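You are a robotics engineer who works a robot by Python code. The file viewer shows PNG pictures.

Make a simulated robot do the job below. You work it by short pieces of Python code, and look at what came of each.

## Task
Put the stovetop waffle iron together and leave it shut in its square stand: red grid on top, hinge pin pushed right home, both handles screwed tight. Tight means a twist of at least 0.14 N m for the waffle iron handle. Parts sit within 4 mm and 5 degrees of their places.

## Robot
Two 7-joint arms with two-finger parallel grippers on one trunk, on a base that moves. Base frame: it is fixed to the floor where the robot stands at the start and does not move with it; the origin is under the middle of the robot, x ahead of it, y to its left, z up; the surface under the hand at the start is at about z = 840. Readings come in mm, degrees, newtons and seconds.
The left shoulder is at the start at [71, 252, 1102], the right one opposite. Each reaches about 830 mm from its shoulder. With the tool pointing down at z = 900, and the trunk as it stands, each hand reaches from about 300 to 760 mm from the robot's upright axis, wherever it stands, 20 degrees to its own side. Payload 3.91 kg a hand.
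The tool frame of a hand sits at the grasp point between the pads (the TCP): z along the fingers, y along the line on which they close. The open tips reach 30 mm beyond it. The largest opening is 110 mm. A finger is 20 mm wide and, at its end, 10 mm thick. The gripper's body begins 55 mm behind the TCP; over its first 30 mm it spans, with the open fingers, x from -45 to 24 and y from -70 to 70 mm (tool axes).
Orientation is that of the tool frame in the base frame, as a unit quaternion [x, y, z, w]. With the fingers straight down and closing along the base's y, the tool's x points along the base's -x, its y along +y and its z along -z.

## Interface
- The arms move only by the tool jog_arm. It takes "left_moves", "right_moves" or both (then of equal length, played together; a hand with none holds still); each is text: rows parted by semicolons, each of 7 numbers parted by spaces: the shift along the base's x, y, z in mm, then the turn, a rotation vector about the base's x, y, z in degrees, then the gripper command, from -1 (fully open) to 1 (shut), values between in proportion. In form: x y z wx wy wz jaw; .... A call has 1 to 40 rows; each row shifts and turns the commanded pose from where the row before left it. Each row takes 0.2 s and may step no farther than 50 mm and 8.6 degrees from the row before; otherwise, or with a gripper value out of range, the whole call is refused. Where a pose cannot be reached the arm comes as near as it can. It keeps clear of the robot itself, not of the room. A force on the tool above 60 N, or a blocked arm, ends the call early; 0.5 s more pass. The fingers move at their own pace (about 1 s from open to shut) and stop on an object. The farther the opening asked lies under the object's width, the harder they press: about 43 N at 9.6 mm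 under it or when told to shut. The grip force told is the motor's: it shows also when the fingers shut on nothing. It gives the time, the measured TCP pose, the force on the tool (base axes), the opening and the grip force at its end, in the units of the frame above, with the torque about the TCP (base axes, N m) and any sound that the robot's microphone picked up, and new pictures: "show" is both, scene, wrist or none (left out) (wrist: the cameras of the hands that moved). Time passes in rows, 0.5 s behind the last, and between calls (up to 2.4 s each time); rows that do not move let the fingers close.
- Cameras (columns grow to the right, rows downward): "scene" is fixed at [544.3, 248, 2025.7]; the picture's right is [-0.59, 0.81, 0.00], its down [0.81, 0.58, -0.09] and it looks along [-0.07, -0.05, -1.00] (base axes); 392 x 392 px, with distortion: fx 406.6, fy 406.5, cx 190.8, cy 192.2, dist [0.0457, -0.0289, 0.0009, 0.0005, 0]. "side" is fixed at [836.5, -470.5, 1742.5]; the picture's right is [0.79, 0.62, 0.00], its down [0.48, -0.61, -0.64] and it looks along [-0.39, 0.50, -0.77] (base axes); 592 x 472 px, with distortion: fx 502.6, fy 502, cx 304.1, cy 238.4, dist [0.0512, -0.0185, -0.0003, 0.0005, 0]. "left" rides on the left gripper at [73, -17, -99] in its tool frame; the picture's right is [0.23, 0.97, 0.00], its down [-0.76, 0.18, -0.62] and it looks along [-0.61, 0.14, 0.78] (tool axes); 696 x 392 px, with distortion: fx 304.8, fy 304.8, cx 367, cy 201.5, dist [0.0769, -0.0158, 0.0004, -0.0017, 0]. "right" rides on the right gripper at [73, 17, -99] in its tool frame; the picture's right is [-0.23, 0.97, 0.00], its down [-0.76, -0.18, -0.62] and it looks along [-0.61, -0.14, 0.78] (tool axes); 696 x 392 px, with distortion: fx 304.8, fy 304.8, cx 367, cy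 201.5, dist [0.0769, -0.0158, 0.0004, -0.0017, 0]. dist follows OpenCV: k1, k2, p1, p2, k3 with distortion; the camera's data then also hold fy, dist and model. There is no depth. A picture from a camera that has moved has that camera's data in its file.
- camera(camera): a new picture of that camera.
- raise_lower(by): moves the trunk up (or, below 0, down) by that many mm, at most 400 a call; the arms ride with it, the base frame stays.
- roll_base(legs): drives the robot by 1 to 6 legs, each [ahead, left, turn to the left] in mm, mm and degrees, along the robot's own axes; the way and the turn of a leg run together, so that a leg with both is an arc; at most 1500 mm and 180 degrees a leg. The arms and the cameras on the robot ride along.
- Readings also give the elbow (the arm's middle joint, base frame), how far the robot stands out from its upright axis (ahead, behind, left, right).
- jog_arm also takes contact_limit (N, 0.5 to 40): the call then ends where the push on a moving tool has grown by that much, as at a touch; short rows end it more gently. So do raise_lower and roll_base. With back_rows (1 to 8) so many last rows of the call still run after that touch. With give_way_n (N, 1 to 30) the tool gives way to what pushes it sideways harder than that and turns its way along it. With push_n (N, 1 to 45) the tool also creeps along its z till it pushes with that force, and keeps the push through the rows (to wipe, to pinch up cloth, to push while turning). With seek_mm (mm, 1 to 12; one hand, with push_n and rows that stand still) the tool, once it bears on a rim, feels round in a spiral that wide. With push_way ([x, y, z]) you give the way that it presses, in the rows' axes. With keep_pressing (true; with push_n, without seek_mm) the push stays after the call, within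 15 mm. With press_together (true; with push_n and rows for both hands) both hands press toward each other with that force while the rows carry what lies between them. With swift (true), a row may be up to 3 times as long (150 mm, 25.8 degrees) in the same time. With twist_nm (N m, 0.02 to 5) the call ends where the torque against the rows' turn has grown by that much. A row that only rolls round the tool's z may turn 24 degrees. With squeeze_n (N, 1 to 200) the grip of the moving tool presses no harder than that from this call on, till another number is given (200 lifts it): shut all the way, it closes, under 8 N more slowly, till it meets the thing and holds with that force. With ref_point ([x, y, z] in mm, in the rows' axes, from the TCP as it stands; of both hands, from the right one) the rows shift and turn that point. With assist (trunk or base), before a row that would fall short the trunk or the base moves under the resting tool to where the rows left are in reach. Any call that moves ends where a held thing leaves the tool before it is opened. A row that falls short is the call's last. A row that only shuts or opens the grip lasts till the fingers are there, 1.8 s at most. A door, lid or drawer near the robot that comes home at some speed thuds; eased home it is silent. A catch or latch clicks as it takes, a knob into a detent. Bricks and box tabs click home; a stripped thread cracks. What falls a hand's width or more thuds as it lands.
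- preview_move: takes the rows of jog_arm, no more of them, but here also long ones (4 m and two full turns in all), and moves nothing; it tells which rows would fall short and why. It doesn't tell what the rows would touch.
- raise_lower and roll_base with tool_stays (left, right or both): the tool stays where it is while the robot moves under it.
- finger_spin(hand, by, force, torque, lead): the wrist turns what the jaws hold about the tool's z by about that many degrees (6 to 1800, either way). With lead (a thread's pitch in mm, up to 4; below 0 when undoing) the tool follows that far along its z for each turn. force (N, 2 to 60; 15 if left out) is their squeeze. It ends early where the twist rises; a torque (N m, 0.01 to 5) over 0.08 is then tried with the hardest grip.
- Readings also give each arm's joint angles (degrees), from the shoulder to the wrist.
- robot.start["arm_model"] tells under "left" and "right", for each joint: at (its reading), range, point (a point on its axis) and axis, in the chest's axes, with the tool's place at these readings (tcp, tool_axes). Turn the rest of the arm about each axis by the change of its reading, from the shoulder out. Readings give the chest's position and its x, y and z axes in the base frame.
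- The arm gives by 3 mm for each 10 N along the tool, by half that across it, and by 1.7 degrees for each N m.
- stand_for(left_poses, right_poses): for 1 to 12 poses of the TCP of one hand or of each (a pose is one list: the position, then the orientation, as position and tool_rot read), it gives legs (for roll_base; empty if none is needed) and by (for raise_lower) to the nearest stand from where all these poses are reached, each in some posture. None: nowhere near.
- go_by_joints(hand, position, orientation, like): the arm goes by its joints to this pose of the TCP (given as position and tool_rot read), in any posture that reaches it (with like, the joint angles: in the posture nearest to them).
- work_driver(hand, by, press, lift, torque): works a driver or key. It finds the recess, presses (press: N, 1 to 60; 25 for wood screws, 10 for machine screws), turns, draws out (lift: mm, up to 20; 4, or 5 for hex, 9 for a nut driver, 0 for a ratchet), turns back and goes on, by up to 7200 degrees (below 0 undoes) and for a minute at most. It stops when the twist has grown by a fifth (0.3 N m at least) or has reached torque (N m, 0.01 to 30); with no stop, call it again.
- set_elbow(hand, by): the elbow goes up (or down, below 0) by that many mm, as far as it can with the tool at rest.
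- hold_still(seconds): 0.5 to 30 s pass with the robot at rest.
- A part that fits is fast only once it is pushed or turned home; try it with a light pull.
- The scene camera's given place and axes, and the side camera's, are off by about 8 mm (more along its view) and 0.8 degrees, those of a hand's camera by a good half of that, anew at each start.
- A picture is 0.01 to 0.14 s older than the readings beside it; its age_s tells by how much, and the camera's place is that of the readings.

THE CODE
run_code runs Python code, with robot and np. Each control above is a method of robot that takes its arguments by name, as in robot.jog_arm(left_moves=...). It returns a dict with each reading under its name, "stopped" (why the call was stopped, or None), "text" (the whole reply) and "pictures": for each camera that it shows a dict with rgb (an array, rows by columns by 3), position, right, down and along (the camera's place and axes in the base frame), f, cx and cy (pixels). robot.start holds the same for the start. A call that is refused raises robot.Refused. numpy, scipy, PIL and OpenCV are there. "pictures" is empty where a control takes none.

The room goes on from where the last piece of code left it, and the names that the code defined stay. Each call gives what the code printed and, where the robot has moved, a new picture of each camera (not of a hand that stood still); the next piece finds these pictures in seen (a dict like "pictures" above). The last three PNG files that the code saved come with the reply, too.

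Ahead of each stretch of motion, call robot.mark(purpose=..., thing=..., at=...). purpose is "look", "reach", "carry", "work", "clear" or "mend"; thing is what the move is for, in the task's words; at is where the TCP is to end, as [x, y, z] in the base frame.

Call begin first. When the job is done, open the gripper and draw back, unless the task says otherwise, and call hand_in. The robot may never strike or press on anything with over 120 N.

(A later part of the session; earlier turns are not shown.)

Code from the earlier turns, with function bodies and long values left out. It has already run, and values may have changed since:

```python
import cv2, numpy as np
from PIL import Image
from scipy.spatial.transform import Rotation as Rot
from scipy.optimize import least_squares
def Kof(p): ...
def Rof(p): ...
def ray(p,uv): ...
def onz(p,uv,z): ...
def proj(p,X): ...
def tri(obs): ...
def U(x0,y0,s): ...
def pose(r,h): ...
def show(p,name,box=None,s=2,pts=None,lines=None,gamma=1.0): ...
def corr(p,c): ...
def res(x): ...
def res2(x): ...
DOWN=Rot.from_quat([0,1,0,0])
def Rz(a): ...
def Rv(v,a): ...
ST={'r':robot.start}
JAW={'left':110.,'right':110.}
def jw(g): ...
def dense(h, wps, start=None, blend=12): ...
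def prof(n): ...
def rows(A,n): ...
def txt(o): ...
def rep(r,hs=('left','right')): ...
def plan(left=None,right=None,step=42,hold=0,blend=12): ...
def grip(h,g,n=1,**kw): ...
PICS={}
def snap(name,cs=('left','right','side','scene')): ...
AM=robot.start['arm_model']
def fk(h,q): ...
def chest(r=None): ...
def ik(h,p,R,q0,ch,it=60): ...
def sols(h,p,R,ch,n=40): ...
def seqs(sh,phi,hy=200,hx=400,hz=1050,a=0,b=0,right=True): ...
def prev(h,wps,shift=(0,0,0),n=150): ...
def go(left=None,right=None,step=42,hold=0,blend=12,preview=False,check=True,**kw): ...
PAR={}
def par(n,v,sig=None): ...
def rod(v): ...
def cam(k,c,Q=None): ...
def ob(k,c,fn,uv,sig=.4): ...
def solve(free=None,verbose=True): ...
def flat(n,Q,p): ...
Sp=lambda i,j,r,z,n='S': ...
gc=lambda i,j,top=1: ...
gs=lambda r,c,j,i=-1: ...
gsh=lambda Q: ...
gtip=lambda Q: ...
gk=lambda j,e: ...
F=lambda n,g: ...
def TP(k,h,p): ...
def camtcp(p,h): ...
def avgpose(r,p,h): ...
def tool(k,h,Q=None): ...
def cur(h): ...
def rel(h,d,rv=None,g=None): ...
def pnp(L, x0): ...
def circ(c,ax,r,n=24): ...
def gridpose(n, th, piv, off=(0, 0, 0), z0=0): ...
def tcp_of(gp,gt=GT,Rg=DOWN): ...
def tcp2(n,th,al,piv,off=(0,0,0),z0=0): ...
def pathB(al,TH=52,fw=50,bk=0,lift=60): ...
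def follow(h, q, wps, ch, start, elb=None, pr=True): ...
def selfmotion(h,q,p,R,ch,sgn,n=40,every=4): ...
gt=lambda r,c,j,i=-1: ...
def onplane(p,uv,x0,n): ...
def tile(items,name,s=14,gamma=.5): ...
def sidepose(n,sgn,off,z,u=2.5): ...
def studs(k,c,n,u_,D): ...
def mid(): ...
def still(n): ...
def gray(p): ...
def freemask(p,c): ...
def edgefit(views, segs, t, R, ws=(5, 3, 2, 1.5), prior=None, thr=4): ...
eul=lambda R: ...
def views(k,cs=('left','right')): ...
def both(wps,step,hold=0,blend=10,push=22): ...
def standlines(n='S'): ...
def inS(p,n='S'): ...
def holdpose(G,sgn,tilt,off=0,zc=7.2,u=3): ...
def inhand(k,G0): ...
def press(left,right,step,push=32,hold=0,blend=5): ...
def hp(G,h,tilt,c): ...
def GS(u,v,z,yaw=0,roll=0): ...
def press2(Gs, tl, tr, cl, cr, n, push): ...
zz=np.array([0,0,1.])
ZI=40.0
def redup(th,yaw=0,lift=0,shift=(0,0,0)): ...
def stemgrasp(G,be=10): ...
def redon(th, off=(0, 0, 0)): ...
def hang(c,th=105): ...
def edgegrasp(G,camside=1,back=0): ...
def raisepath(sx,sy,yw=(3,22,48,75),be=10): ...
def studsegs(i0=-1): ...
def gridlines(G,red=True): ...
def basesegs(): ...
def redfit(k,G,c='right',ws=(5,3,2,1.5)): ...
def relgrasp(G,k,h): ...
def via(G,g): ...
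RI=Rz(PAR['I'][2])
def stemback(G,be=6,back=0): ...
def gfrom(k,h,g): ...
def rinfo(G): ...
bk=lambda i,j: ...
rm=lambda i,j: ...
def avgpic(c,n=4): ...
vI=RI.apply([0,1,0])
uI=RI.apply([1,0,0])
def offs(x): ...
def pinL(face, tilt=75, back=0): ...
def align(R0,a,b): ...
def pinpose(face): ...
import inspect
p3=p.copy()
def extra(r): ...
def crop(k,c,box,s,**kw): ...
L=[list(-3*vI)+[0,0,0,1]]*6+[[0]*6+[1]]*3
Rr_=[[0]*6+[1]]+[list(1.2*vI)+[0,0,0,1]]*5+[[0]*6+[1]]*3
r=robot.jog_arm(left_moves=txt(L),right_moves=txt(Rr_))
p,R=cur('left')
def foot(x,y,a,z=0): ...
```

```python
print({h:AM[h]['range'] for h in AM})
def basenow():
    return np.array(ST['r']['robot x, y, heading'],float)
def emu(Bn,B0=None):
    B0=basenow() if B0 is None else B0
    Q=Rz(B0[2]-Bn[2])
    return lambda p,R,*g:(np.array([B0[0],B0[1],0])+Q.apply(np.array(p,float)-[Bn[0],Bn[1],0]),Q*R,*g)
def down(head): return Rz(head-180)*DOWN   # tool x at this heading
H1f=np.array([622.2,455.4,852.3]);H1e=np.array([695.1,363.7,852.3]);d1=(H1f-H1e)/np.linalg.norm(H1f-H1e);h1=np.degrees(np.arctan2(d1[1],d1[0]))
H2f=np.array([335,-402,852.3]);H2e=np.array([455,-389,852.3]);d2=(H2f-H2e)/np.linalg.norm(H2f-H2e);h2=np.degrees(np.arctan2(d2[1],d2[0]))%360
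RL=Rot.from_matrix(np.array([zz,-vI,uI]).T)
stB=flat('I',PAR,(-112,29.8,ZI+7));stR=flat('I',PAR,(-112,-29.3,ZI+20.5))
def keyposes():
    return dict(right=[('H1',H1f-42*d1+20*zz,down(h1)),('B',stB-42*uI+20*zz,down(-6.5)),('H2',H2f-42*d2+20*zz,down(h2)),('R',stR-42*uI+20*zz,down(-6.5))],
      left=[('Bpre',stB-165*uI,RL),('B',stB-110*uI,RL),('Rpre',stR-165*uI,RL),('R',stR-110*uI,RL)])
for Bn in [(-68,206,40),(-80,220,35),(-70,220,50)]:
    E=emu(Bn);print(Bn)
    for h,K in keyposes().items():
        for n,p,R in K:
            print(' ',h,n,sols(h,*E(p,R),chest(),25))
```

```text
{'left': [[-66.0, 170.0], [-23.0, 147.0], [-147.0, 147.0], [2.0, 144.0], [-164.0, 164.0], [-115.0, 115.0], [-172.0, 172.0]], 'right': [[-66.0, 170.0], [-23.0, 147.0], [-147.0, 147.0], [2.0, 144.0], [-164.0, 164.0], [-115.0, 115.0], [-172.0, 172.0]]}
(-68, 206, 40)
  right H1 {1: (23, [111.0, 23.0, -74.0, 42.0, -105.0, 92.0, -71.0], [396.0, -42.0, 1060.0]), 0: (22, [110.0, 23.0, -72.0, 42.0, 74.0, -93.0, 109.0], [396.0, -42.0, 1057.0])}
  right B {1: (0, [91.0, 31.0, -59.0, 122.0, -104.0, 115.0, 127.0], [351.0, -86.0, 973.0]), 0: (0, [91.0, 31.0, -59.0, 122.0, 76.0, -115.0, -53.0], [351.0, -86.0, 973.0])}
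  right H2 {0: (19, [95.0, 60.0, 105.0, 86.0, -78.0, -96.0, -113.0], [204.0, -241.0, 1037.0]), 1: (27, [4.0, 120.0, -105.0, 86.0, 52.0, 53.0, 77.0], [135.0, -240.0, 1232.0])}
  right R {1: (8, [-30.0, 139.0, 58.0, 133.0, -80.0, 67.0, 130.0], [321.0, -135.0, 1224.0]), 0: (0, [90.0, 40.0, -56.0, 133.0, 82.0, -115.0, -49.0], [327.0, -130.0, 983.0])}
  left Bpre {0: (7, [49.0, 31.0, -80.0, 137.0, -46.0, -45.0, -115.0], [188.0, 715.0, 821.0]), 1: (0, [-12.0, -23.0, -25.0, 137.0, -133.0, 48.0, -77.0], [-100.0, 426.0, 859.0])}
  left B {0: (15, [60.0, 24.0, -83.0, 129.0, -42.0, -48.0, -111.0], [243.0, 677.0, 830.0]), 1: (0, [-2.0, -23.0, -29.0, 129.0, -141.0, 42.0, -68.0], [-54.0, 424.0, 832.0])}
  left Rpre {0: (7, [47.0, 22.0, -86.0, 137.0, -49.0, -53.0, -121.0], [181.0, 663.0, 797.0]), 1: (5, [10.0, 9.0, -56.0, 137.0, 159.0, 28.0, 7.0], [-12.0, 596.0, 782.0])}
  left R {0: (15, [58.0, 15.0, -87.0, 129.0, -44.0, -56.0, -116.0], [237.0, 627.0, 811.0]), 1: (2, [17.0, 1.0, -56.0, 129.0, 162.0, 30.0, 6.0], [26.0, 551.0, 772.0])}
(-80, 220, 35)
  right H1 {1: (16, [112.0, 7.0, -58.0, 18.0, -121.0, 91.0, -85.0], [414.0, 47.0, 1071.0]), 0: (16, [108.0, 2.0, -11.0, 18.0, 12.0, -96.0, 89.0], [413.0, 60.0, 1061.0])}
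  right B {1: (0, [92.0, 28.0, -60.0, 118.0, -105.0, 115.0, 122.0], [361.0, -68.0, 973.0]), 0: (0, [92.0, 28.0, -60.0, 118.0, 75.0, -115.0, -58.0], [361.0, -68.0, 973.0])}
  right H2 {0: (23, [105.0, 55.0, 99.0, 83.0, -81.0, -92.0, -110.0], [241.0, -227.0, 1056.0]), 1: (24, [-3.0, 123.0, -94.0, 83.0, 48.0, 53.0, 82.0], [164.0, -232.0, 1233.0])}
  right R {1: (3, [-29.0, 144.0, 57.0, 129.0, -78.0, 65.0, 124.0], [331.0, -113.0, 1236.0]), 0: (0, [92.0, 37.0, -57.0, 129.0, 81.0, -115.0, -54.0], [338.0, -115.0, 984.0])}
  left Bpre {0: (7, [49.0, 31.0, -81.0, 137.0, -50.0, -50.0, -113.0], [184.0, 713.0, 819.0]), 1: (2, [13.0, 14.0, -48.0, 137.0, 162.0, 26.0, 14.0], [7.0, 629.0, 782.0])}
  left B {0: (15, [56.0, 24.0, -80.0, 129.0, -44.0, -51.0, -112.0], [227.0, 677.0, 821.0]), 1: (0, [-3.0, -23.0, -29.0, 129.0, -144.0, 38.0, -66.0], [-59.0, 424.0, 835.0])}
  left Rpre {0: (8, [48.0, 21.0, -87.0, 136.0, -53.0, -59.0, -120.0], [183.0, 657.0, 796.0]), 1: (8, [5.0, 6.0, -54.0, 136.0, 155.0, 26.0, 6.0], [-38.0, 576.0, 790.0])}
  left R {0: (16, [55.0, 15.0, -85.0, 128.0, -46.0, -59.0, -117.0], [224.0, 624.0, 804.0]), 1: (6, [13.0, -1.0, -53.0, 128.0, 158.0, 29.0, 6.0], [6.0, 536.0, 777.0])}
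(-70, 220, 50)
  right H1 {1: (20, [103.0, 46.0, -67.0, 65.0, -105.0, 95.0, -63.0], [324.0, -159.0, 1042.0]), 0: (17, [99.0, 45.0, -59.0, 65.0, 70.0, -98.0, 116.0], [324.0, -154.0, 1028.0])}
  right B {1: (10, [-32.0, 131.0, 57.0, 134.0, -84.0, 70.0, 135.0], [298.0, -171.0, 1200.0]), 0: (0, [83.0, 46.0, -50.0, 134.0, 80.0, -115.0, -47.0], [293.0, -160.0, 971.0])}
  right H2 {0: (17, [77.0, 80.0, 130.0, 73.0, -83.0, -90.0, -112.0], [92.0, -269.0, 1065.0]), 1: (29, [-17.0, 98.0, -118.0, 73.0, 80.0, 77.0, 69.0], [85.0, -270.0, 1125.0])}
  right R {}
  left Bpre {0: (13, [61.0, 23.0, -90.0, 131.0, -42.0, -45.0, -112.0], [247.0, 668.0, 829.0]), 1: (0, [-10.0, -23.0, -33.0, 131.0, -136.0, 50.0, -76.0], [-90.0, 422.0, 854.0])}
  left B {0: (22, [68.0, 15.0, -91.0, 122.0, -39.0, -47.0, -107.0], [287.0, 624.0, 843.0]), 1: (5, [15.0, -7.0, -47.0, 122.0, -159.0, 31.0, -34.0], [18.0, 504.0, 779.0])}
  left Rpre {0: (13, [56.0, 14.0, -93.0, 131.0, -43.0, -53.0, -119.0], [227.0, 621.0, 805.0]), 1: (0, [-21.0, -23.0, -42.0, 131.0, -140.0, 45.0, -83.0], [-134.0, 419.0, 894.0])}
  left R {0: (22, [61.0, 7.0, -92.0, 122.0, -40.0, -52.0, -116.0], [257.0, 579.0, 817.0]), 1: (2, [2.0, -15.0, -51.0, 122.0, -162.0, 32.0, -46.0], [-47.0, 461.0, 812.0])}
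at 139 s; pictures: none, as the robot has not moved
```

```python
for Bn in [(-160,150,30),(-200,170,25),(-190,190,35)]:
    E=emu(Bn);print(Bn)
    for h,K in keyposes().items():
        for n,p,R in K:
            if n!='H1': print(' ',h,n,sols(h,*E(p,R),chest(),25))
for Bn in [(9,316,20),(0,316,25),(-10,316,30)]:
    n,p,R=keyposes()['right'][0];print(Bn,sols('right',*emu(Bn)(p,R),chest(),25))
```

```text
(-160, 150, 30)
  right B {1: (0, [96.0, 11.0, -56.0, 87.0, -118.0, 115.0, 99.0], [391.0, 23.0, 982.0]), 0: (0, [95.0, 11.0, -56.0, 87.0, 61.0, -115.0, -82.0], [390.0, 25.0, 979.0])}
  right H2 {0: (37, [133.0, 37.0, 102.0, 87.0, -103.0, -71.0, -97.0], [325.0, -159.0, 1155.0]), 1: (17, [9.0, 130.0, -68.0, 87.0, 6.0, 40.0, 124.0], [161.0, -209.0, 1278.0])}
  right R {1: (0, [96.0, 21.0, -58.0, 100.0, -110.0, 115.0, 104.0], [380.0, -35.0, 989.0]), 0: (0, [96.0, 21.0, -58.0, 100.0, 70.0, -115.0, -76.0], [380.0, -35.0, 989.0])}
  left Bpre {0: (14, [58.0, 38.0, -73.0, 130.0, -42.0, -45.0, -103.0], [224.0, 748.0, 859.0]), 1: (4, [9.0, -19.0, -14.0, 130.0, -139.0, 43.0, -58.0], [-1.0, 451.0, 799.0])}
  left B {0: (23, [66.0, 31.0, -75.0, 121.0, -38.0, -44.0, -101.0], [266.0, 716.0, 865.0]), 1: (4, [25.0, -4.0, -27.0, 121.0, -160.0, 31.0, -23.0], [79.0, 533.0, 769.0])}
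  left Rpre {0: (12, [56.0, 29.0, -76.0, 132.0, -41.0, -52.0, -112.0], [226.0, 700.0, 831.0]), 1: (0, [1.0, -23.0, -25.0, 132.0, -148.0, 39.0, -59.0], [-38.0, 426.0, 823.0])}
  left R {0: (21, [66.0, 23.0, -78.0, 123.0, -38.0, -53.0, -107.0], [274.0, 672.0, 849.0]), 1: (0, [12.0, -23.0, -26.0, 123.0, -156.0, 36.0, -49.0], [16.0, 425.0, 806.0])}
(-200, 170, 25)
  right B {1: (3, [98.0, 7.0, -56.0, 76.0, -121.0, 112.0, 88.0], [397.0, 48.0, 994.0]), 0: (4, [99.0, 8.0, -59.0, 76.0, 62.0, -111.0, -91.0], [399.0, 43.0, 1001.0])}
  right H2 {0: (39, [128.0, 33.0, 103.0, 74.0, -102.0, -76.0, -86.0], [341.0, -145.0, 1132.0]), 1: (16, [-9.0, 131.0, -53.0, 74.0, 11.0, 48.0, 125.0], [219.0, -205.0, 1246.0])}
  right R {1: (0, [158.0, 4.0, -147.0, 91.0, -37.0, 50.0, 77.0], [358.0, 59.0, 1289.0]), 0: (2, [99.0, 18.0, -59.0, 91.0, 69.0, -113.0, -86.0], [390.0, -17.0, 1001.0])}
  left Bpre {0: (17, [59.0, 35.0, -71.0, 127.0, -41.0, -48.0, -104.0], [232.0, 735.0, 854.0]), 1: (2, [12.0, -21.0, -14.0, 127.0, -145.0, 39.0, -55.0], [14.0, 440.0, 800.0])}
  left B {0: (26, [66.0, 29.0, -73.0, 118.0, -38.0, -47.0, -102.0], [270.0, 705.0, 862.0]), 1: (0, [21.0, -23.0, -14.0, 118.0, -149.0, 37.0, -51.0], [63.0, 430.0, 797.0])}
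  left Rpre {0: (16, [59.0, 26.0, -75.0, 128.0, -42.0, -56.0, -110.0], [241.0, 687.0, 833.0]), 1: (2, [23.0, 4.0, -41.0, 128.0, 162.0, 32.0, 14.0], [67.0, 569.0, 768.0])}
  left R {0: (25, [66.0, 21.0, -76.0, 119.0, -38.0, -55.0, -107.0], [279.0, 660.0, 848.0]), 1: (0, [31.0, -2.0, -40.0, 119.0, 164.0, 31.0, 13.0], [111.0, 537.0, 770.0])}
(-190, 190, 35)
  right B {1: (0, [93.0, 25.0, -53.0, 96.0, -114.0, 115.0, 99.0], [367.0, -57.0, 977.0]), 0: (3, [95.0, 27.0, -57.0, 96.0, 69.0, -112.0, -80.0], [369.0, -65.0, 989.0])}
  right H2 {0: (37, [133.0, 52.0, 100.0, 70.0, -105.0, -74.0, -91.0], [260.0, -217.0, 1139.0]), 1: (27, [20.0, 120.0, -78.0, 71.0, -1.0, 49.0, 125.0], [110.0, -239.0, 1240.0])}
  right R {1: (0, [-28.0, 147.0, 48.0, 108.0, -68.0, 62.0, 100.0], [336.0, -100.0, 1243.0]), 0: (0, [92.0, 35.0, -53.0, 108.0, 74.0, -115.0, -77.0], [343.0, -111.0, 987.0])}
  left Bpre {0: (23, [64.0, 24.0, -78.0, 121.0, -38.0, -46.0, -107.0], [266.0, 677.0, 845.0]), 1: (3, [20.0, -8.0, -33.0, 121.0, -161.0, 31.0, -28.0], [51.0, 504.0, 775.0])}
  left B {0: (33, [73.0, 18.0, -82.0, 111.0, -37.0, -46.0, -100.0], [309.0, 643.0, 868.0]), 1: (3, [27.0, -14.0, -32.0, 111.0, -161.0, 30.0, -31.0], [90.0, 469.0, 782.0])}
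  left Rpre {0: (22, [65.0, 16.0, -83.0, 122.0, -39.0, -55.0, -110.0], [275.0, 631.0, 836.0]), 1: (0, [6.0, -23.0, -35.0, 122.0, -158.0, 33.0, -50.0], [-14.0, 421.0, 817.0])}
  left R {0: (32, [72.0, 11.0, -84.0, 112.0, -37.0, -53.0, -105.0], [308.0, 599.0, 857.0]), 1: (0, [33.0, -7.0, -49.0, 112.0, 164.0, 30.0, 12.0], [123.0, 504.0, 776.0])}
(9, 316, 20) {1: (28, [116.0, 16.0, -91.0, 61.0, -92.0, 87.0, -63.0], [409.0, 2.0, 1082.0]), 0: (27, [115.0, 16.0, -89.0, 61.0, 86.0, -88.0, 117.0], [409.0, 2.0, 1076.0])}
(0, 316, 25) {1: (28, [116.0, 24.0, -90.0, 67.0, -93.0, 87.0, -61.0], [396.0, -46.0, 1080.0]), 0: (35, [127.0, 22.0, -112.0, 67.0, 104.0, -76.0, 118.0], [399.0, -37.0, 1132.0])}
(-10, 316, 30) {1: (20, [106.0, 31.0, -73.0, 72.0, -104.0, 95.0, -60.0], [374.0, -86.0, 1040.0]), 0: (19, [106.0, 31.0, -73.0, 72.0, 76.0, -96.0, 120.0], [374.0, -86.0, 1040.0])}
at 139 s; pictures: none, as the robot has not moved
```

```python
def arcR(p0,a0,p1,a1,n=3):
    return [(p0+(p1-p0)*t,down(a0+(a1-a0)*t)) for t in np.linspace(0,1,n+1)[1:]]
def pathR():
    g1=H1f-42*d1+20*zz;gB=stB-42*uI+20*zz;g2=H2f-42*d2+20*zz;gR=stR-42*uI+20*zz
    up=lambda p,z:np.array([p[0],p[1],z])
    return [(up(g1,965),down(h1)),(g1,down(h1)),(up(g1,965),down(h1))]+arcR(up(g1,965),h1,up(gB-25*uI,965),353.5)+[(gB,down(353.5)),(up(gB,965),down(353.5))]+arcR(up(gB,965),353.5,up(g2,930),h2,2)+[(g2,down(h2))]
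for Bn in [(-85,215,40),(-80,220,45)]:
    E=emu(Bn);print(Bn)
    W=[E(*w) for w in pathR()]
    prev('right',[rel('right',(0,0,50))]+W,n=900)
    gR=stR-42*uI+20*zz
    prev('right',[rel('right',(0,0,50))]+[E(*w) for w in [(gR+50*zz,down(280)),(gR-20*uI,down(353.5)),(gR+5*uI,down(353.5))]],n=600)
    follow('right',np.array(ST['r']['right_joint angles']),W,chest(),cur('right'))
    W=[E(*w) for w in [(stB-140*uI+100*zz,RL),(stB-140*uI,RL),(stB-105*uI,RL),(stB-155*uI,RL),(stR-155*uI,RL),(stR-105*uI,RL),(stR-105*uI,Rv(uI,90)*RL),(stR-105*uI,Rv(uI,-60)*RL)]]
    prev('left',[rel('left',40*vI+60*zz)]+W,n=900)
    follow('left',np.array(ST['r']['left_joint angles']),W,chest(),cur('left'))
```

```text
(-85, 215, 40)
right right hand would fall short: row 10, 11, 12 (row 10: joint 4 at its end (1 is at the shoulder); short by 211.0 mm and 46.0 degrees; another posture of the arm reaches the last pose; with assist the robot looks for a place from which the rows are in reach)
right every row is in reach
[705.   5. 965.] [126.  22. -95.  35.  95. -93. 104.] [ 399.  -35. 1134.]
[705.   5. 872.] [117.  23. -95.  36.  93. -85. 105.] [ 400.  -37. 1087.]
[705.   5. 965.] [125.  22. -93.  35.  94. -94. 104.] [ 399.  -35. 1132.]
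[608.  66. 965.] [127.  38. -92.  80.  95. -93.  59.] [ 360. -118. 1136.]
[511. 126. 965.] [128.  42. -91. 105.  97. -92.   5.] [ 348. -135. 1139.]
[414. 187. 965.] [128.  38. -90. 123.  99. -91. -48.] [ 360. -117. 1145.]
[431. 169. 906.] [124.  40. -96. 122.  91. -86. -52.] [ 354. -129. 1119.]
[431. 169. 965.] [130.  40. -92. 121.  99. -90. -53.] [ 350. -129. 1151.]
fail [ 201. -141.  948.] [133.  68. -93. 142. 100. -91. -28.]
left every row is in reach
[364. 240. 986.] [ 116.   13. -115.  142.  -24.  -86.  -77.] [ 411.  617. 1066.]
[364. 240. 886.] [  98.   16. -121.  130.  -43.  -78.  -78.] [381. 635. 969.]
[388. 215. 886.] [  93.   16. -113.  125.  -41.  -70.  -82.] [371. 633. 946.]
[353. 251. 886.] [  87.   23. -112.  133.  -46.  -71.  -88.] [342. 671. 919.]
[310. 210. 900.] [  78.   14. -108.  132.  -46.  -76.  -99.] [324. 619. 876.]
[345. 174. 900.] [  78.   10. -102.  125.  -41.  -69.  -99.] [325. 598. 874.]
[345. 174. 900.] [ 104.   -0. -122.  125.  -33.  -88. -165.] [398. 540. 995.]
[345. 174. 900.] [ 60.  12. -88. 125. -43. -57. -55.] [252. 606. 816.]
(-80, 220, 45)
right right hand would fall short: row 10, 11, 12 (row 10: joint 4 at its end (1 is at the shoulder); short by 262.0 mm and 56.0 degrees; another posture of the arm reaches the last pose; with assist the robot looks for a place from which the rows are in reach)
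right every row is in reach
[668. -55. 965.] [127.  36. -95.  53.  95. -93. 112.] [ 365. -110. 1136.]
[668. -55. 872.] [118.  37. -96.  53.  93. -84. 113.] [ 366. -112. 1092.]
[668. -55. 965.] [127.  36. -94.  53.  94. -94. 112.] [ 365. -111. 1134.]
[577.  14. 965.] [128.  48. -93.  89.  95. -93.  62.] [ 325. -163. 1135.]
[485.  83. 965.] [129.  50. -92. 112.  97. -93.   8.] [ 315. -174. 1137.]
[394. 152. 965.] [129.  45. -89. 129. 100. -91. -44.] [ 335. -151. 1143.]
[410. 133. 906.] [124.  48. -96. 128.  91. -86. -49.] [ 326. -164. 1116.]
[410. 133. 965.] [130.  48. -92. 127. 100. -91. -49.] [ 323. -163. 1146.]
fail [ 153. -156.  948.] [132.  66. -92. 142. 100. -92. -32.]
left every row is in reach
[349. 209. 986.] [ 117.    8. -115.  139.  -23.  -83.  -75.] [ 414.  589. 1074.]
[349. 209. 886.] [ 100.   11. -122.  128.  -41.  -76.  -76.] [389. 607. 975.]
[370. 182. 886.] [  95.   11. -114.  122.  -40.  -68.  -81.] [378. 605. 951.]
[339. 221. 886.] [  88.   18. -113.  130.  -45.  -68.  -87.] [354. 646. 923.]
[293. 184. 900.] [  80.   10. -110.  131.  -44.  -73.  -98.] [332. 598. 881.]
[324. 145. 900.] [  79.    6. -104.  122.  -40.  -67.  -99.] [330. 575. 878.]
[324. 145. 900.] [ 105.   -5. -123.  122.  -31.  -85. -163.] [ 397.  512. 1004.]
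[324. 145. 900.] [ 60.   8. -89. 122. -41. -53. -57.] [249. 586. 813.]
at 139 s; pictures: scene, side
```

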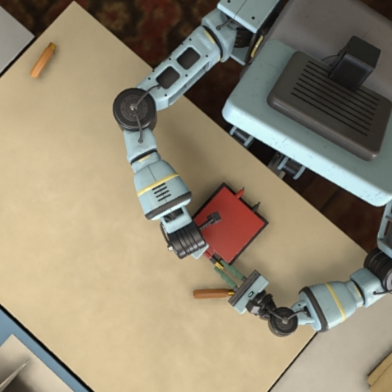

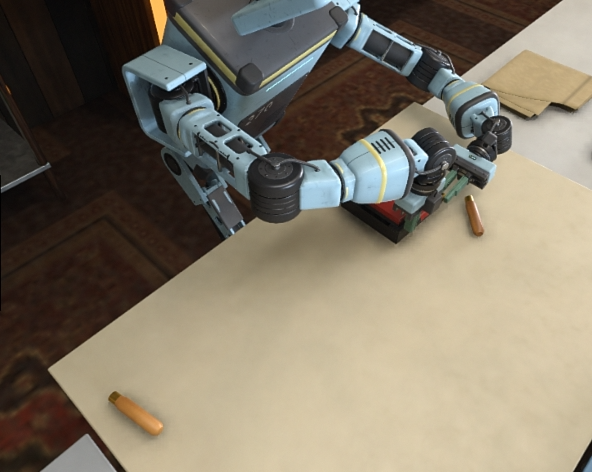

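```python
p,R=cur('left')
robot.mark(purpose='clear',thing='hinge pin',at=list(p+70*vI+70*zz))
L=[list(4*vI)+[0,0,0,1]]*3+[[0]*6+[jw(18.5)]]
Rr_=[list(-2.6*vI)+[0,0,0,1]]*3+[[0]*6+[1]]
r=robot.jog_arm(left_moves=txt(L),right_moves=txt(Rr_));ST['r']=r;JAW['left']=18.5;rep(r);extra(r)
assert r['left_finger_gap']>17
p,R=cur('left');pr,Rr=cur('right')
r=go(left=[(p+12*vI+14*zz,R,18.5),(p+30*vI+35*zz,R,20),(p+60*vI+70*zz,R,44)],right=[(pr-4*vI+2*uI+15*zz,Rr,0),(pr-5*vI+3*uI+32*zz,Rr,0),(pr+10*uI+60*zz,Rr,30)],step=25,blend=4)
snap('pinDone')
show(cam('pinDone','right'),'a.png',(330,60,630,260),4)
show(cam('pinDone','side'),'b.png',(330,160,490,260),8,gamma=.7)
```

```text
left [586.1 397.9 905. ] z [-0.109, -0.961, -0.253] y [-0.994, 0.113, -0.004] F [0.6, 0.2, 0.2] T [-0.01, 0.02, 0.01] gap 18.4 0.5 q [86.1, 32.9, -58.4, 74.7, -47.3, 65.1, -79.9]
right [571.9 252.6 915.2] z [-0.004, -0.004, -1.0] y [0.108, 0.994, -0.004] F [-0.6, -0.6, 0.8] T [-0.01, 0.03, 0.0] gap 0.0 33.5 q [121.6, 17.6, -92.2, 81.2, 92.1, -89.0, 69.7]
["left joints allow a turn about the tool's z of: [100.0, -300.0]", "right joints allow a turn about the tool's z of: [100.0, -240.0]"]
left [592.2 456.4 975.5] z [-0.104, -0.963, -0.25] y [-0.994, 0.108, -0.003] F [0.2, -0.1, 0.5] T [0.0, -0.02, 0.03] gap 44.7 0.1 q [91.0, 39.2, -54.7, 76.0, -44.2, 71.8, -74.9]
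right [580.7 250.5 975.4] z [-0.002, -0.002, -1.0] y [0.11, 0.994, -0.002] F [-0.5, -0.2, 0.7] T [-0.01, -0.03, -0.03] gap 30.2 0.2 q [126.0, 16.3, -88.4, 77.2, 95.3, -94.8, 67.4]
  > left joints allow a turn about the tool's z of: [100.0, -290.0]
  > right joints allow a turn about the tool's z of: [100.0, -240.0]
at 142 s; pictures: scene, right, left, side, a.png, b.png
```

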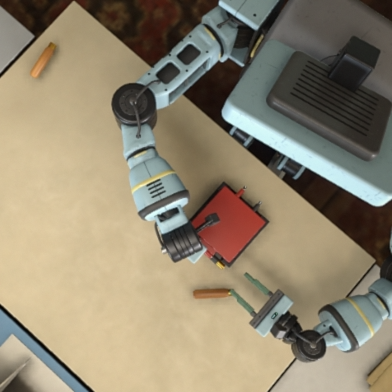

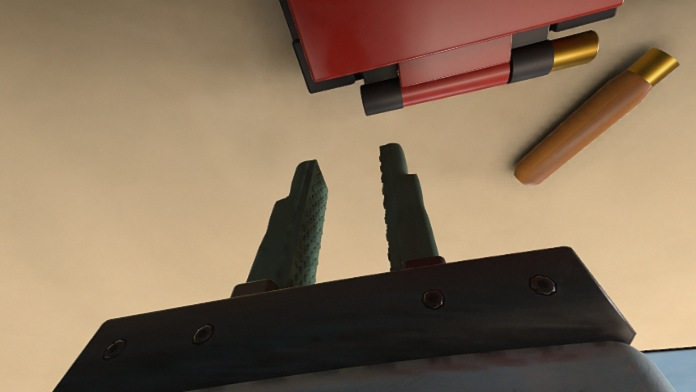

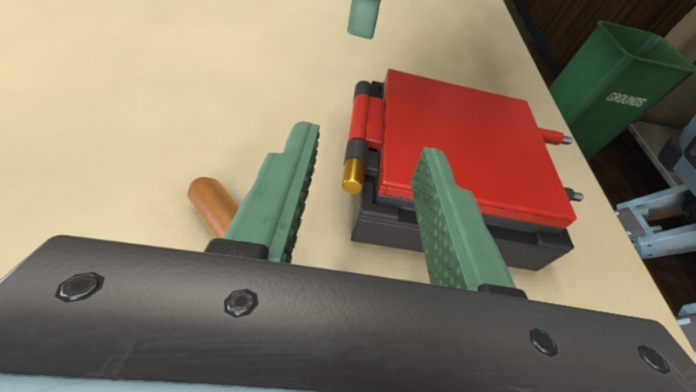

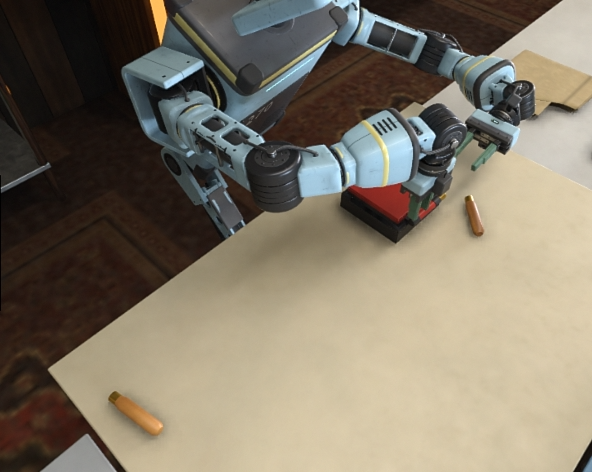

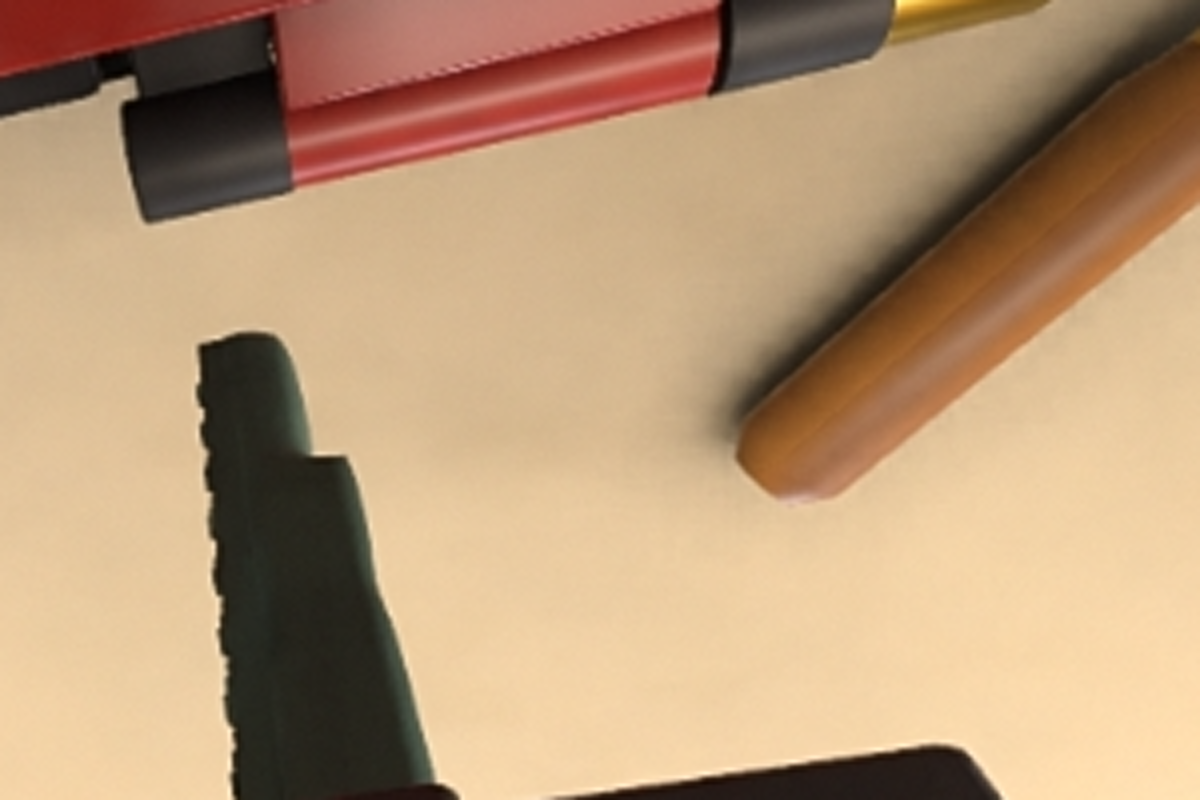

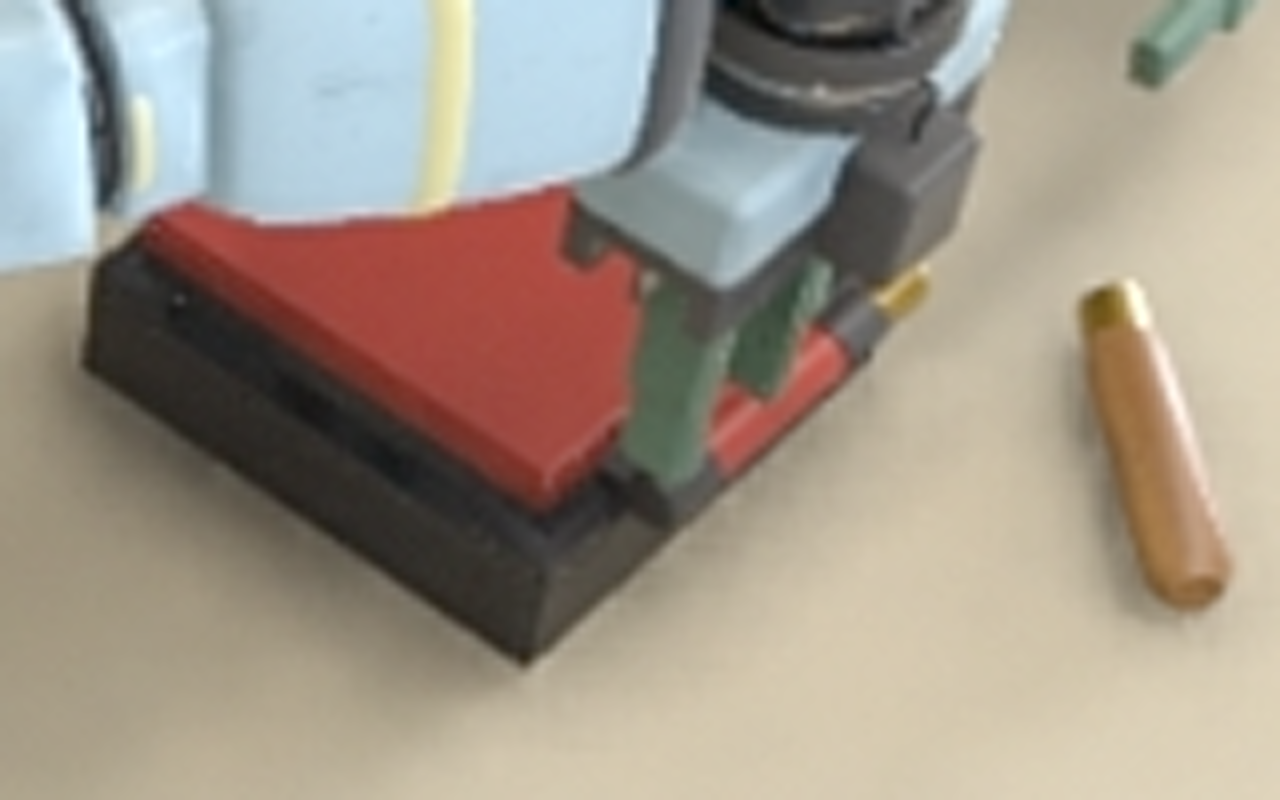

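```python
show(cam('pinDone','right'),'a.png',(490,15,696,200),6)
show(cam('pinDone','left'),'b.png',(335,55,605,280),5,gamma=.7)
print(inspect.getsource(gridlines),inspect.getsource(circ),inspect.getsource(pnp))
```

```text
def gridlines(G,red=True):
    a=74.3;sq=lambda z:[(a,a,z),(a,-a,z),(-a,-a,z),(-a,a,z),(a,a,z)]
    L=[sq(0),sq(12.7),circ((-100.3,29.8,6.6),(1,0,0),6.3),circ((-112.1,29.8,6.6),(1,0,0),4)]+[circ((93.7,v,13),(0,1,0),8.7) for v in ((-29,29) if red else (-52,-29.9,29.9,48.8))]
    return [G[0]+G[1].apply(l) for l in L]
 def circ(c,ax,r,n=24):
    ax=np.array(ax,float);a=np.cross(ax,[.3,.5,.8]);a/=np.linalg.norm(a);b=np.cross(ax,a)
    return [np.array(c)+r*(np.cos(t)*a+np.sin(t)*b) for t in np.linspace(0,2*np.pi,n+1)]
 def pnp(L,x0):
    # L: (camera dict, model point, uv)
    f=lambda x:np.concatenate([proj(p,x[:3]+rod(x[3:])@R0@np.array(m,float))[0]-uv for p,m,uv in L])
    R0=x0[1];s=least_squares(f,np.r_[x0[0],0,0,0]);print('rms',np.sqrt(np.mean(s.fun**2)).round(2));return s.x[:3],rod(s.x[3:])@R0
at 142 s; pictures: a.png, b.png
```

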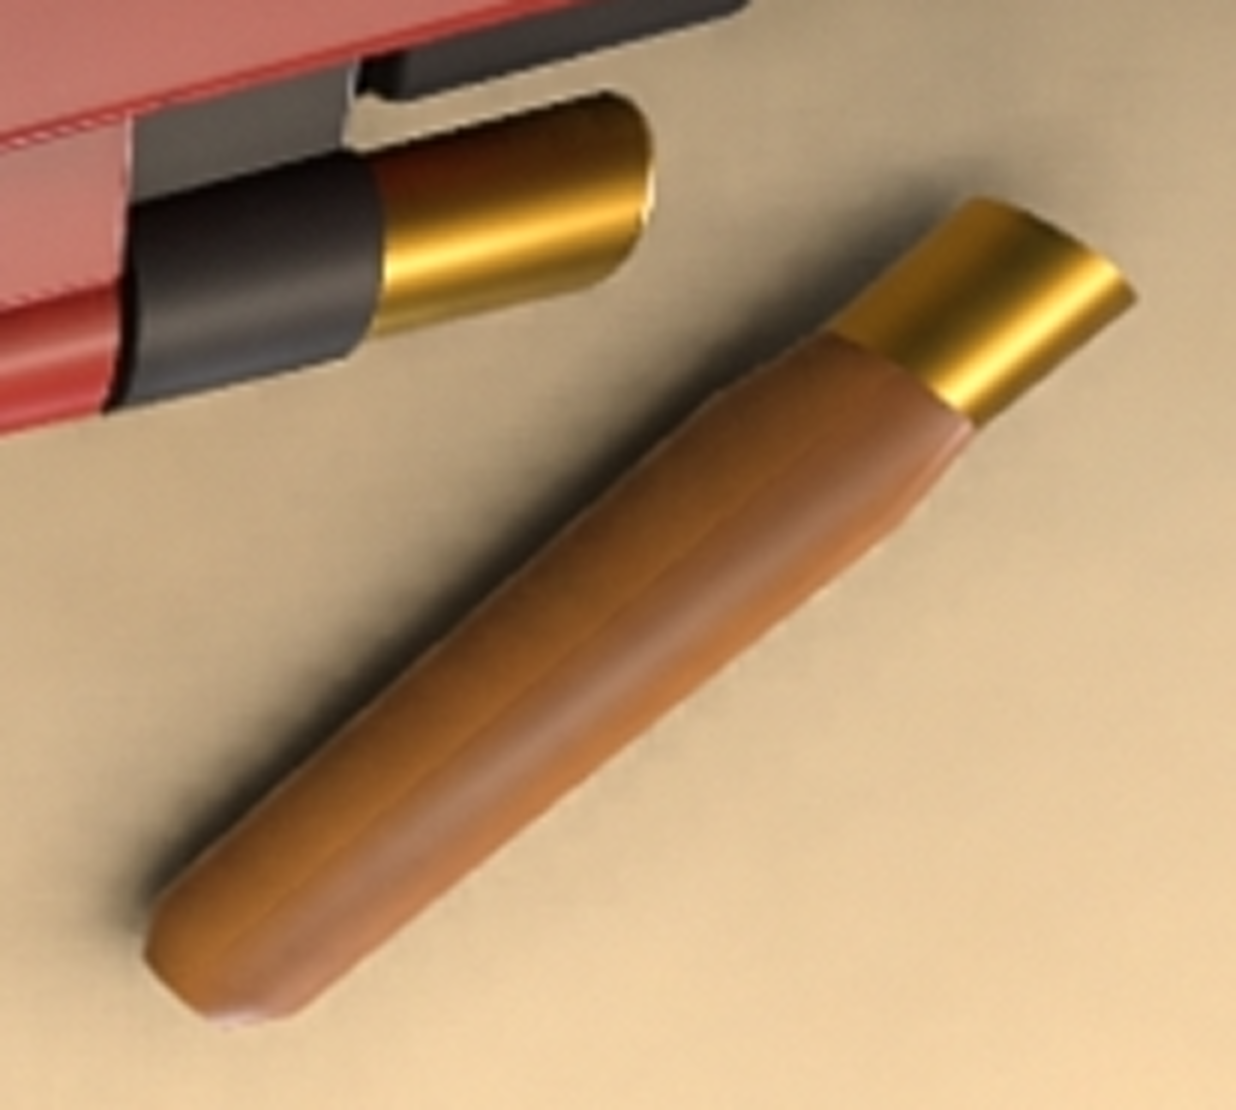

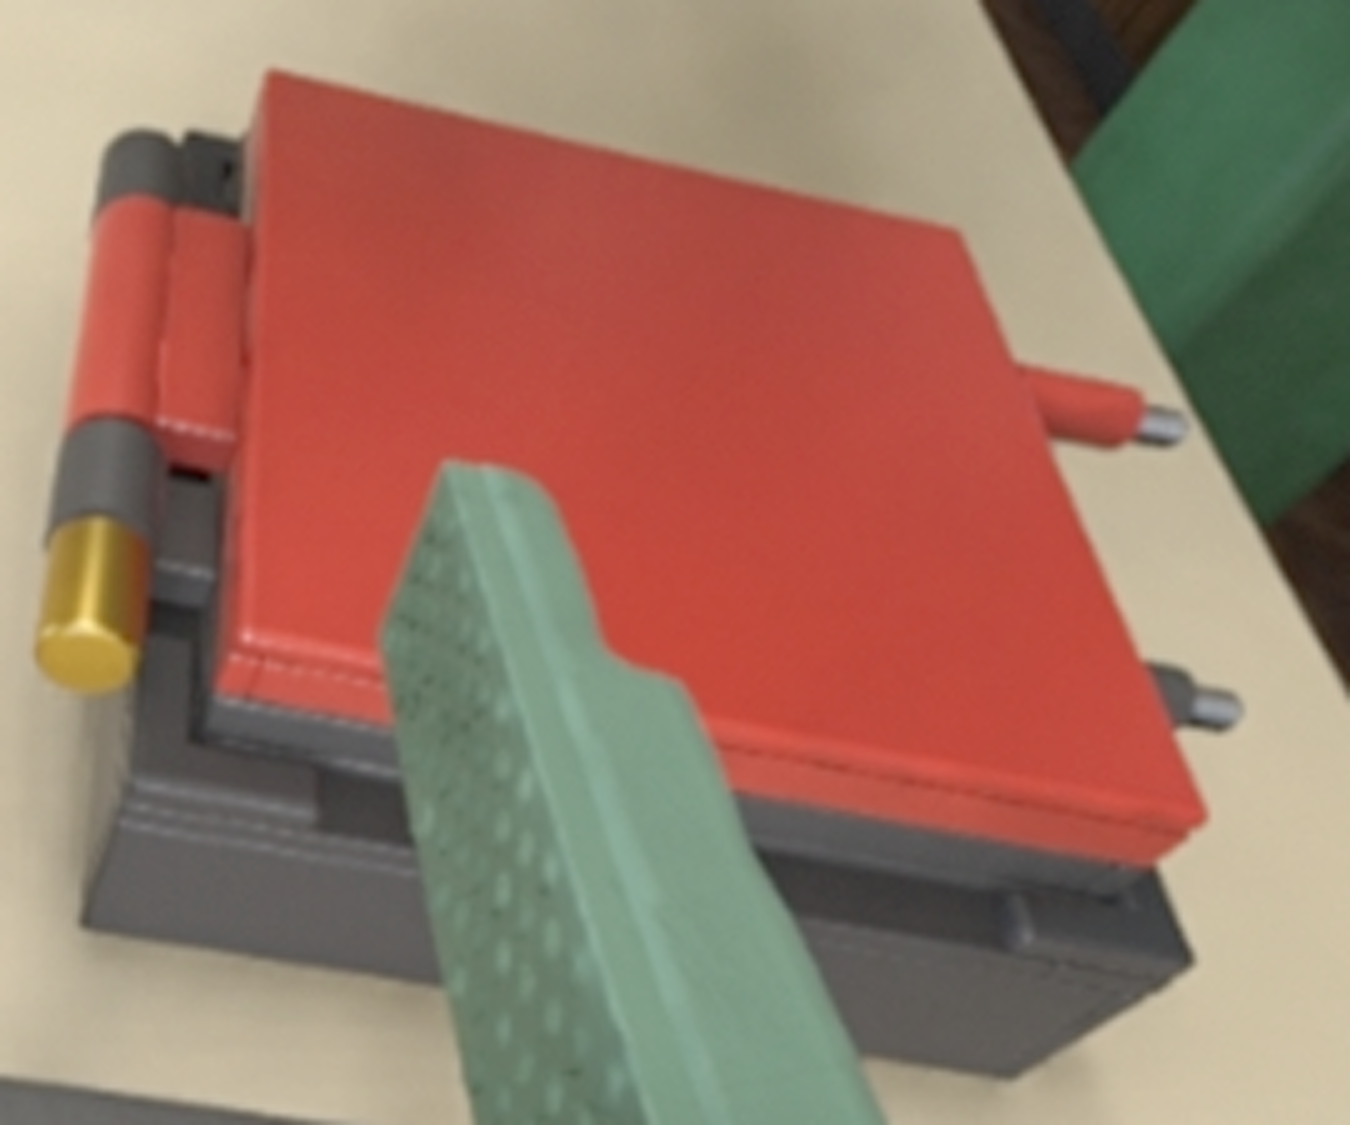

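```python
cr=cam('pinDone','right');u=U(490,15,6)
def rayline(c,uv,a,d):
    o,e=ray(c,uv);n=np.cross(d,e);n/=np.linalg.norm(n)
    s=np.linalg.lstsq(np.array([d,-e,n]).T,o-a,rcond=None)[0];return s[0],s[2]
A_=[(972,200),(828,330),(715,397),(440,640),(160,905),(143,955)];B_=[(1137,297),(975,430),(893,532),(600,770),(295,1012),(235,1025)]
for a,b in zip(A_,B_): print(np.round(rayline(cr,u(*a),H1f,-d1),1),np.round(rayline(cr,u(*b),H1f,-d1),1))
cl=cam('pinDone','left');u=U(335,55,5)
C=[onz(cl,u(*q),PAR['zt'][0]+ZI+27.4) for q in [(270,68),(961,232),(1207,812),(243,638)]]
print([inS(c,'I') for c in C])
print(inS(onz(cl,u(1175,428),PAR['zt'][0]+ZI+20.5),'I'),inS(onz(cl,u(1229,711),PAR['zt'][0]+ZI+7),'I'))
print([inS(onz(cl,u(*q),PAR['zt'][0]),'S') for q in [(82,925),(1012,1078)]])
```

```text
[  3.6 -10.4] [3.1 8.5]
[ 19.  -10.3] [19.2  8.5]
[ 29.5 -13.1] [30.4 11.4]
[ 65.1 -13.5] [65.6 11.5]
[111.1 -12.3] [110.1  10.9]
[117.7  -8.6] [116.6   7.1]
[array([ 70.97, -77.67,  67.4 ]), array([-76.39, -75.2 ,  67.4 ]), array([-74.92,  70.76,  67.4 ]), array([72.55, 71.47, 67.4 ])]
[-114.55  -33.42   60.5 ] [-113.1   27.4   47. ]
[array([82.37, 80.1 ,  0.  ]), array([-88.41,  79.81,   0.  ])]
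at 142 s; pictures: none, as the robot has not moved
```

```python
robot.mark(purpose='reach',thing='waffle iron handle',at=list(H1f-45*d1+20*zz))
r=robot.roll_base(legs=[[-125,-64,40]],tool_stays='right');ST['r']=r;print(r['text'])
snap('stand2')
```

```text
clock: 148.4
left_position: [265.3, 703.1, 975.5]
left_tool_rot: [0.7, -0.369, 0.542, 0.283]
left_ft_force: [0.4, 0.3, 0.0]
left_torque: [-0.01, -0.02, 0.01]
left_finger_gap: 44.7
left_grasp_force: 0.0
left_joint angles: [91.0, 39.2, -54.7, 76.1, -44.2, 71.8, -74.9]
left_elbow: [-131.4, 755.5, 986.8]
right_position: [581.6, 260.7, 975.9]
right_tool_rot: [0.045, 0.999, -0.003, -0.002]
right_ft_force: [-0.4, -0.3, -0.2]
right_torque: [0.01, 0.03, 0.01]
right_finger_gap: 30.2
right_grasp_force: 0.2
right_joint angles: [127.1, 61.2, -89.3, 92.0, 94.0, -97.4, 77.1]
right_elbow: [457.4, -17.3, 1124.8]
trunk travel left (down, up): [-366.0, 148.0]
robot x, y, heading: [-80.7, 214.5, 40.7]
stands out: [651.0, 302.0, 522.0, 595.0]
chest position: [-42.0, 249.0, 1111.8]
chest axes: [[0.6574, 0.5687, -0.4944], [-0.6542, 0.7563, 0.0001], [0.374, 0.3234, 0.8692]]
at 148 s; pictures: scene, right, left, side
```

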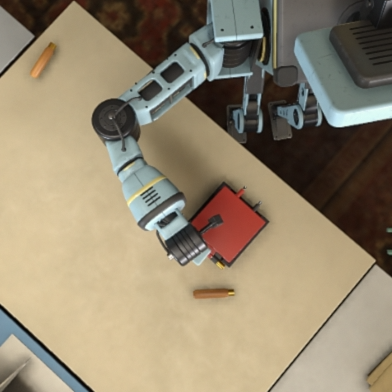

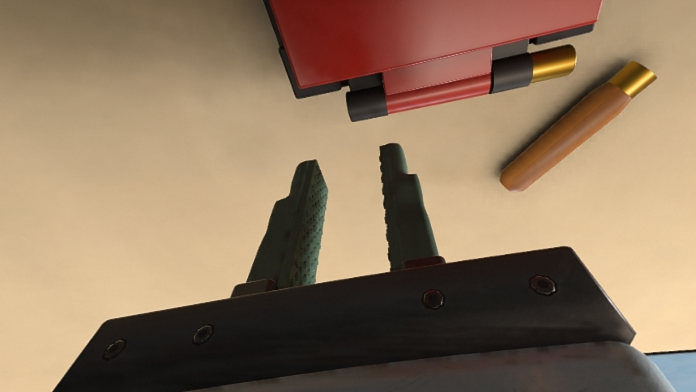

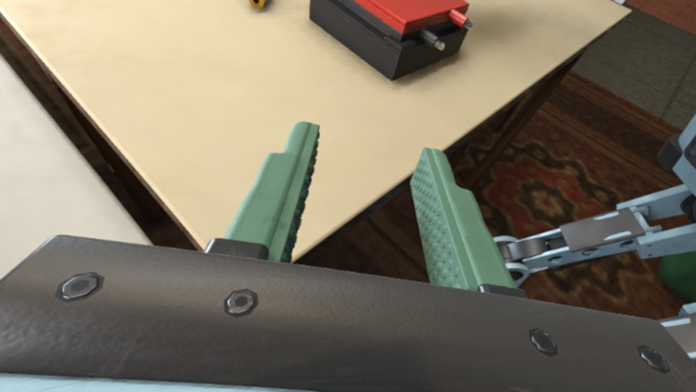

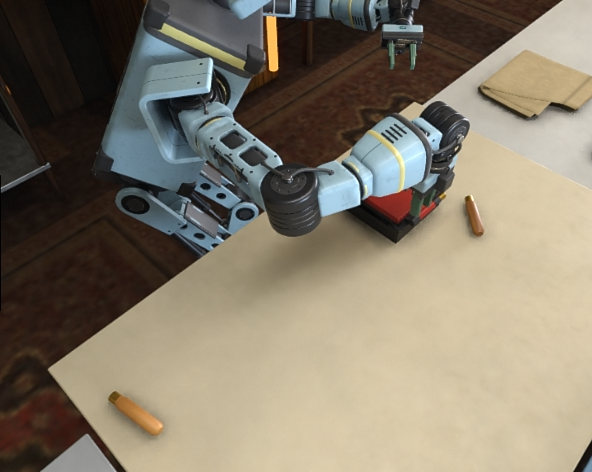

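```python
PROF=[(0,9.4),(16,9.4),(26.6,12.25),(62,12.5),(107.2,11.6),(114,7.9)]
def hlines(f,d,c):
    # silhouette of a handle with ferrule end f, pointing d
    n=np.cross(d,f-50*d-np.array(c['position']));n/=np.linalg.norm(n)
    return [[f-s*d+sg*r*n for s,r in PROF] for sg in (1,-1)]+[circ(f,d,9.4),circ(f-114*d,d,7.9),circ(f,d,4.2)]
n1=np.cross(zz,d1)
cr=cam('pinDone','right');u=U(490,15,6)
def fith(c,pts,f0,d0,z=None):
    def mk(x):
        a=np.arctan2(d0[1],d0[0])+np.radians(x[2]);return np.array([f0[0]+x[0],f0[1]+x[1],z]),np.array([np.cos(a),np.sin(a),0])
    def res(x):
        f,d=mk(x);o=[]
        for uv,s0 in pts:
            s,rr=rayline(c,uv,f,-d);o.append(abs(rr)-np.interp(s,*np.array(PROF).T))
            if s0 is not None: o.append(.5*(s-s0))
        return o
    s=least_squares(res,[0,0,0]);print('rms',np.sqrt(np.mean(s.fun**2)).round(2));return mk(s.x)
S_=[0,16,26.6,None,107.2]
f1,d1=fith(cr,[(u(*a),s) for a,s in zip(A_,S_)]+[(u(*a),s) for a,s in zip(B_,S_)],H1f,d1,851.8);print(f1,d1)
c=cam('stand2','right');show(c,'a.png',(470,30,696,210),5,lines=hlines(f1,d1,c))
PAR['I0']=PAR['I'].copy()
o=flat('I0',PAR,(-2,-2.7,0));PAR['I']=np.array([o[0],o[1],-6.45-.5])
def setI():
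    global RI,uI,vI,stB,stR
    RI=Rz(PAR['I'][2]);uI=RI.apply([1,0,0]);vI=RI.apply([0,1,0]);stB=flat('I',PAR,(-112,29.8,ZI+7));stR=flat('I',PAR,(-112,-30,ZI+20.5))
setI()
def ilines():
    a=74.2;F=lambda L:[flat('I',PAR,q) for q in L];sq=lambda z:[(a,a,z),(a,-a,z),(-a,-a,z),(-a,a,z),(a,a,z)]
    return [F(sq(ZI+27.4))]+[circ(s,uI,4) for s in (stB,stR)]+[circ(s+11.8*uI,uI,6.4) for s in (stB,stR)]
show(cam('stand2','left'),'b.png',(295,0,495,90),7,lines=ilines(),gamma=.7)
show(c,'c.png',(250,0,620,130),4,lines=ilines(),gamma=.7)
```

```text
rms 0.14
[623.62 452.27 851.8 ] [-0.62  0.78  0.  ]
at 148 s; pictures: a.png, b.png, c.png
```

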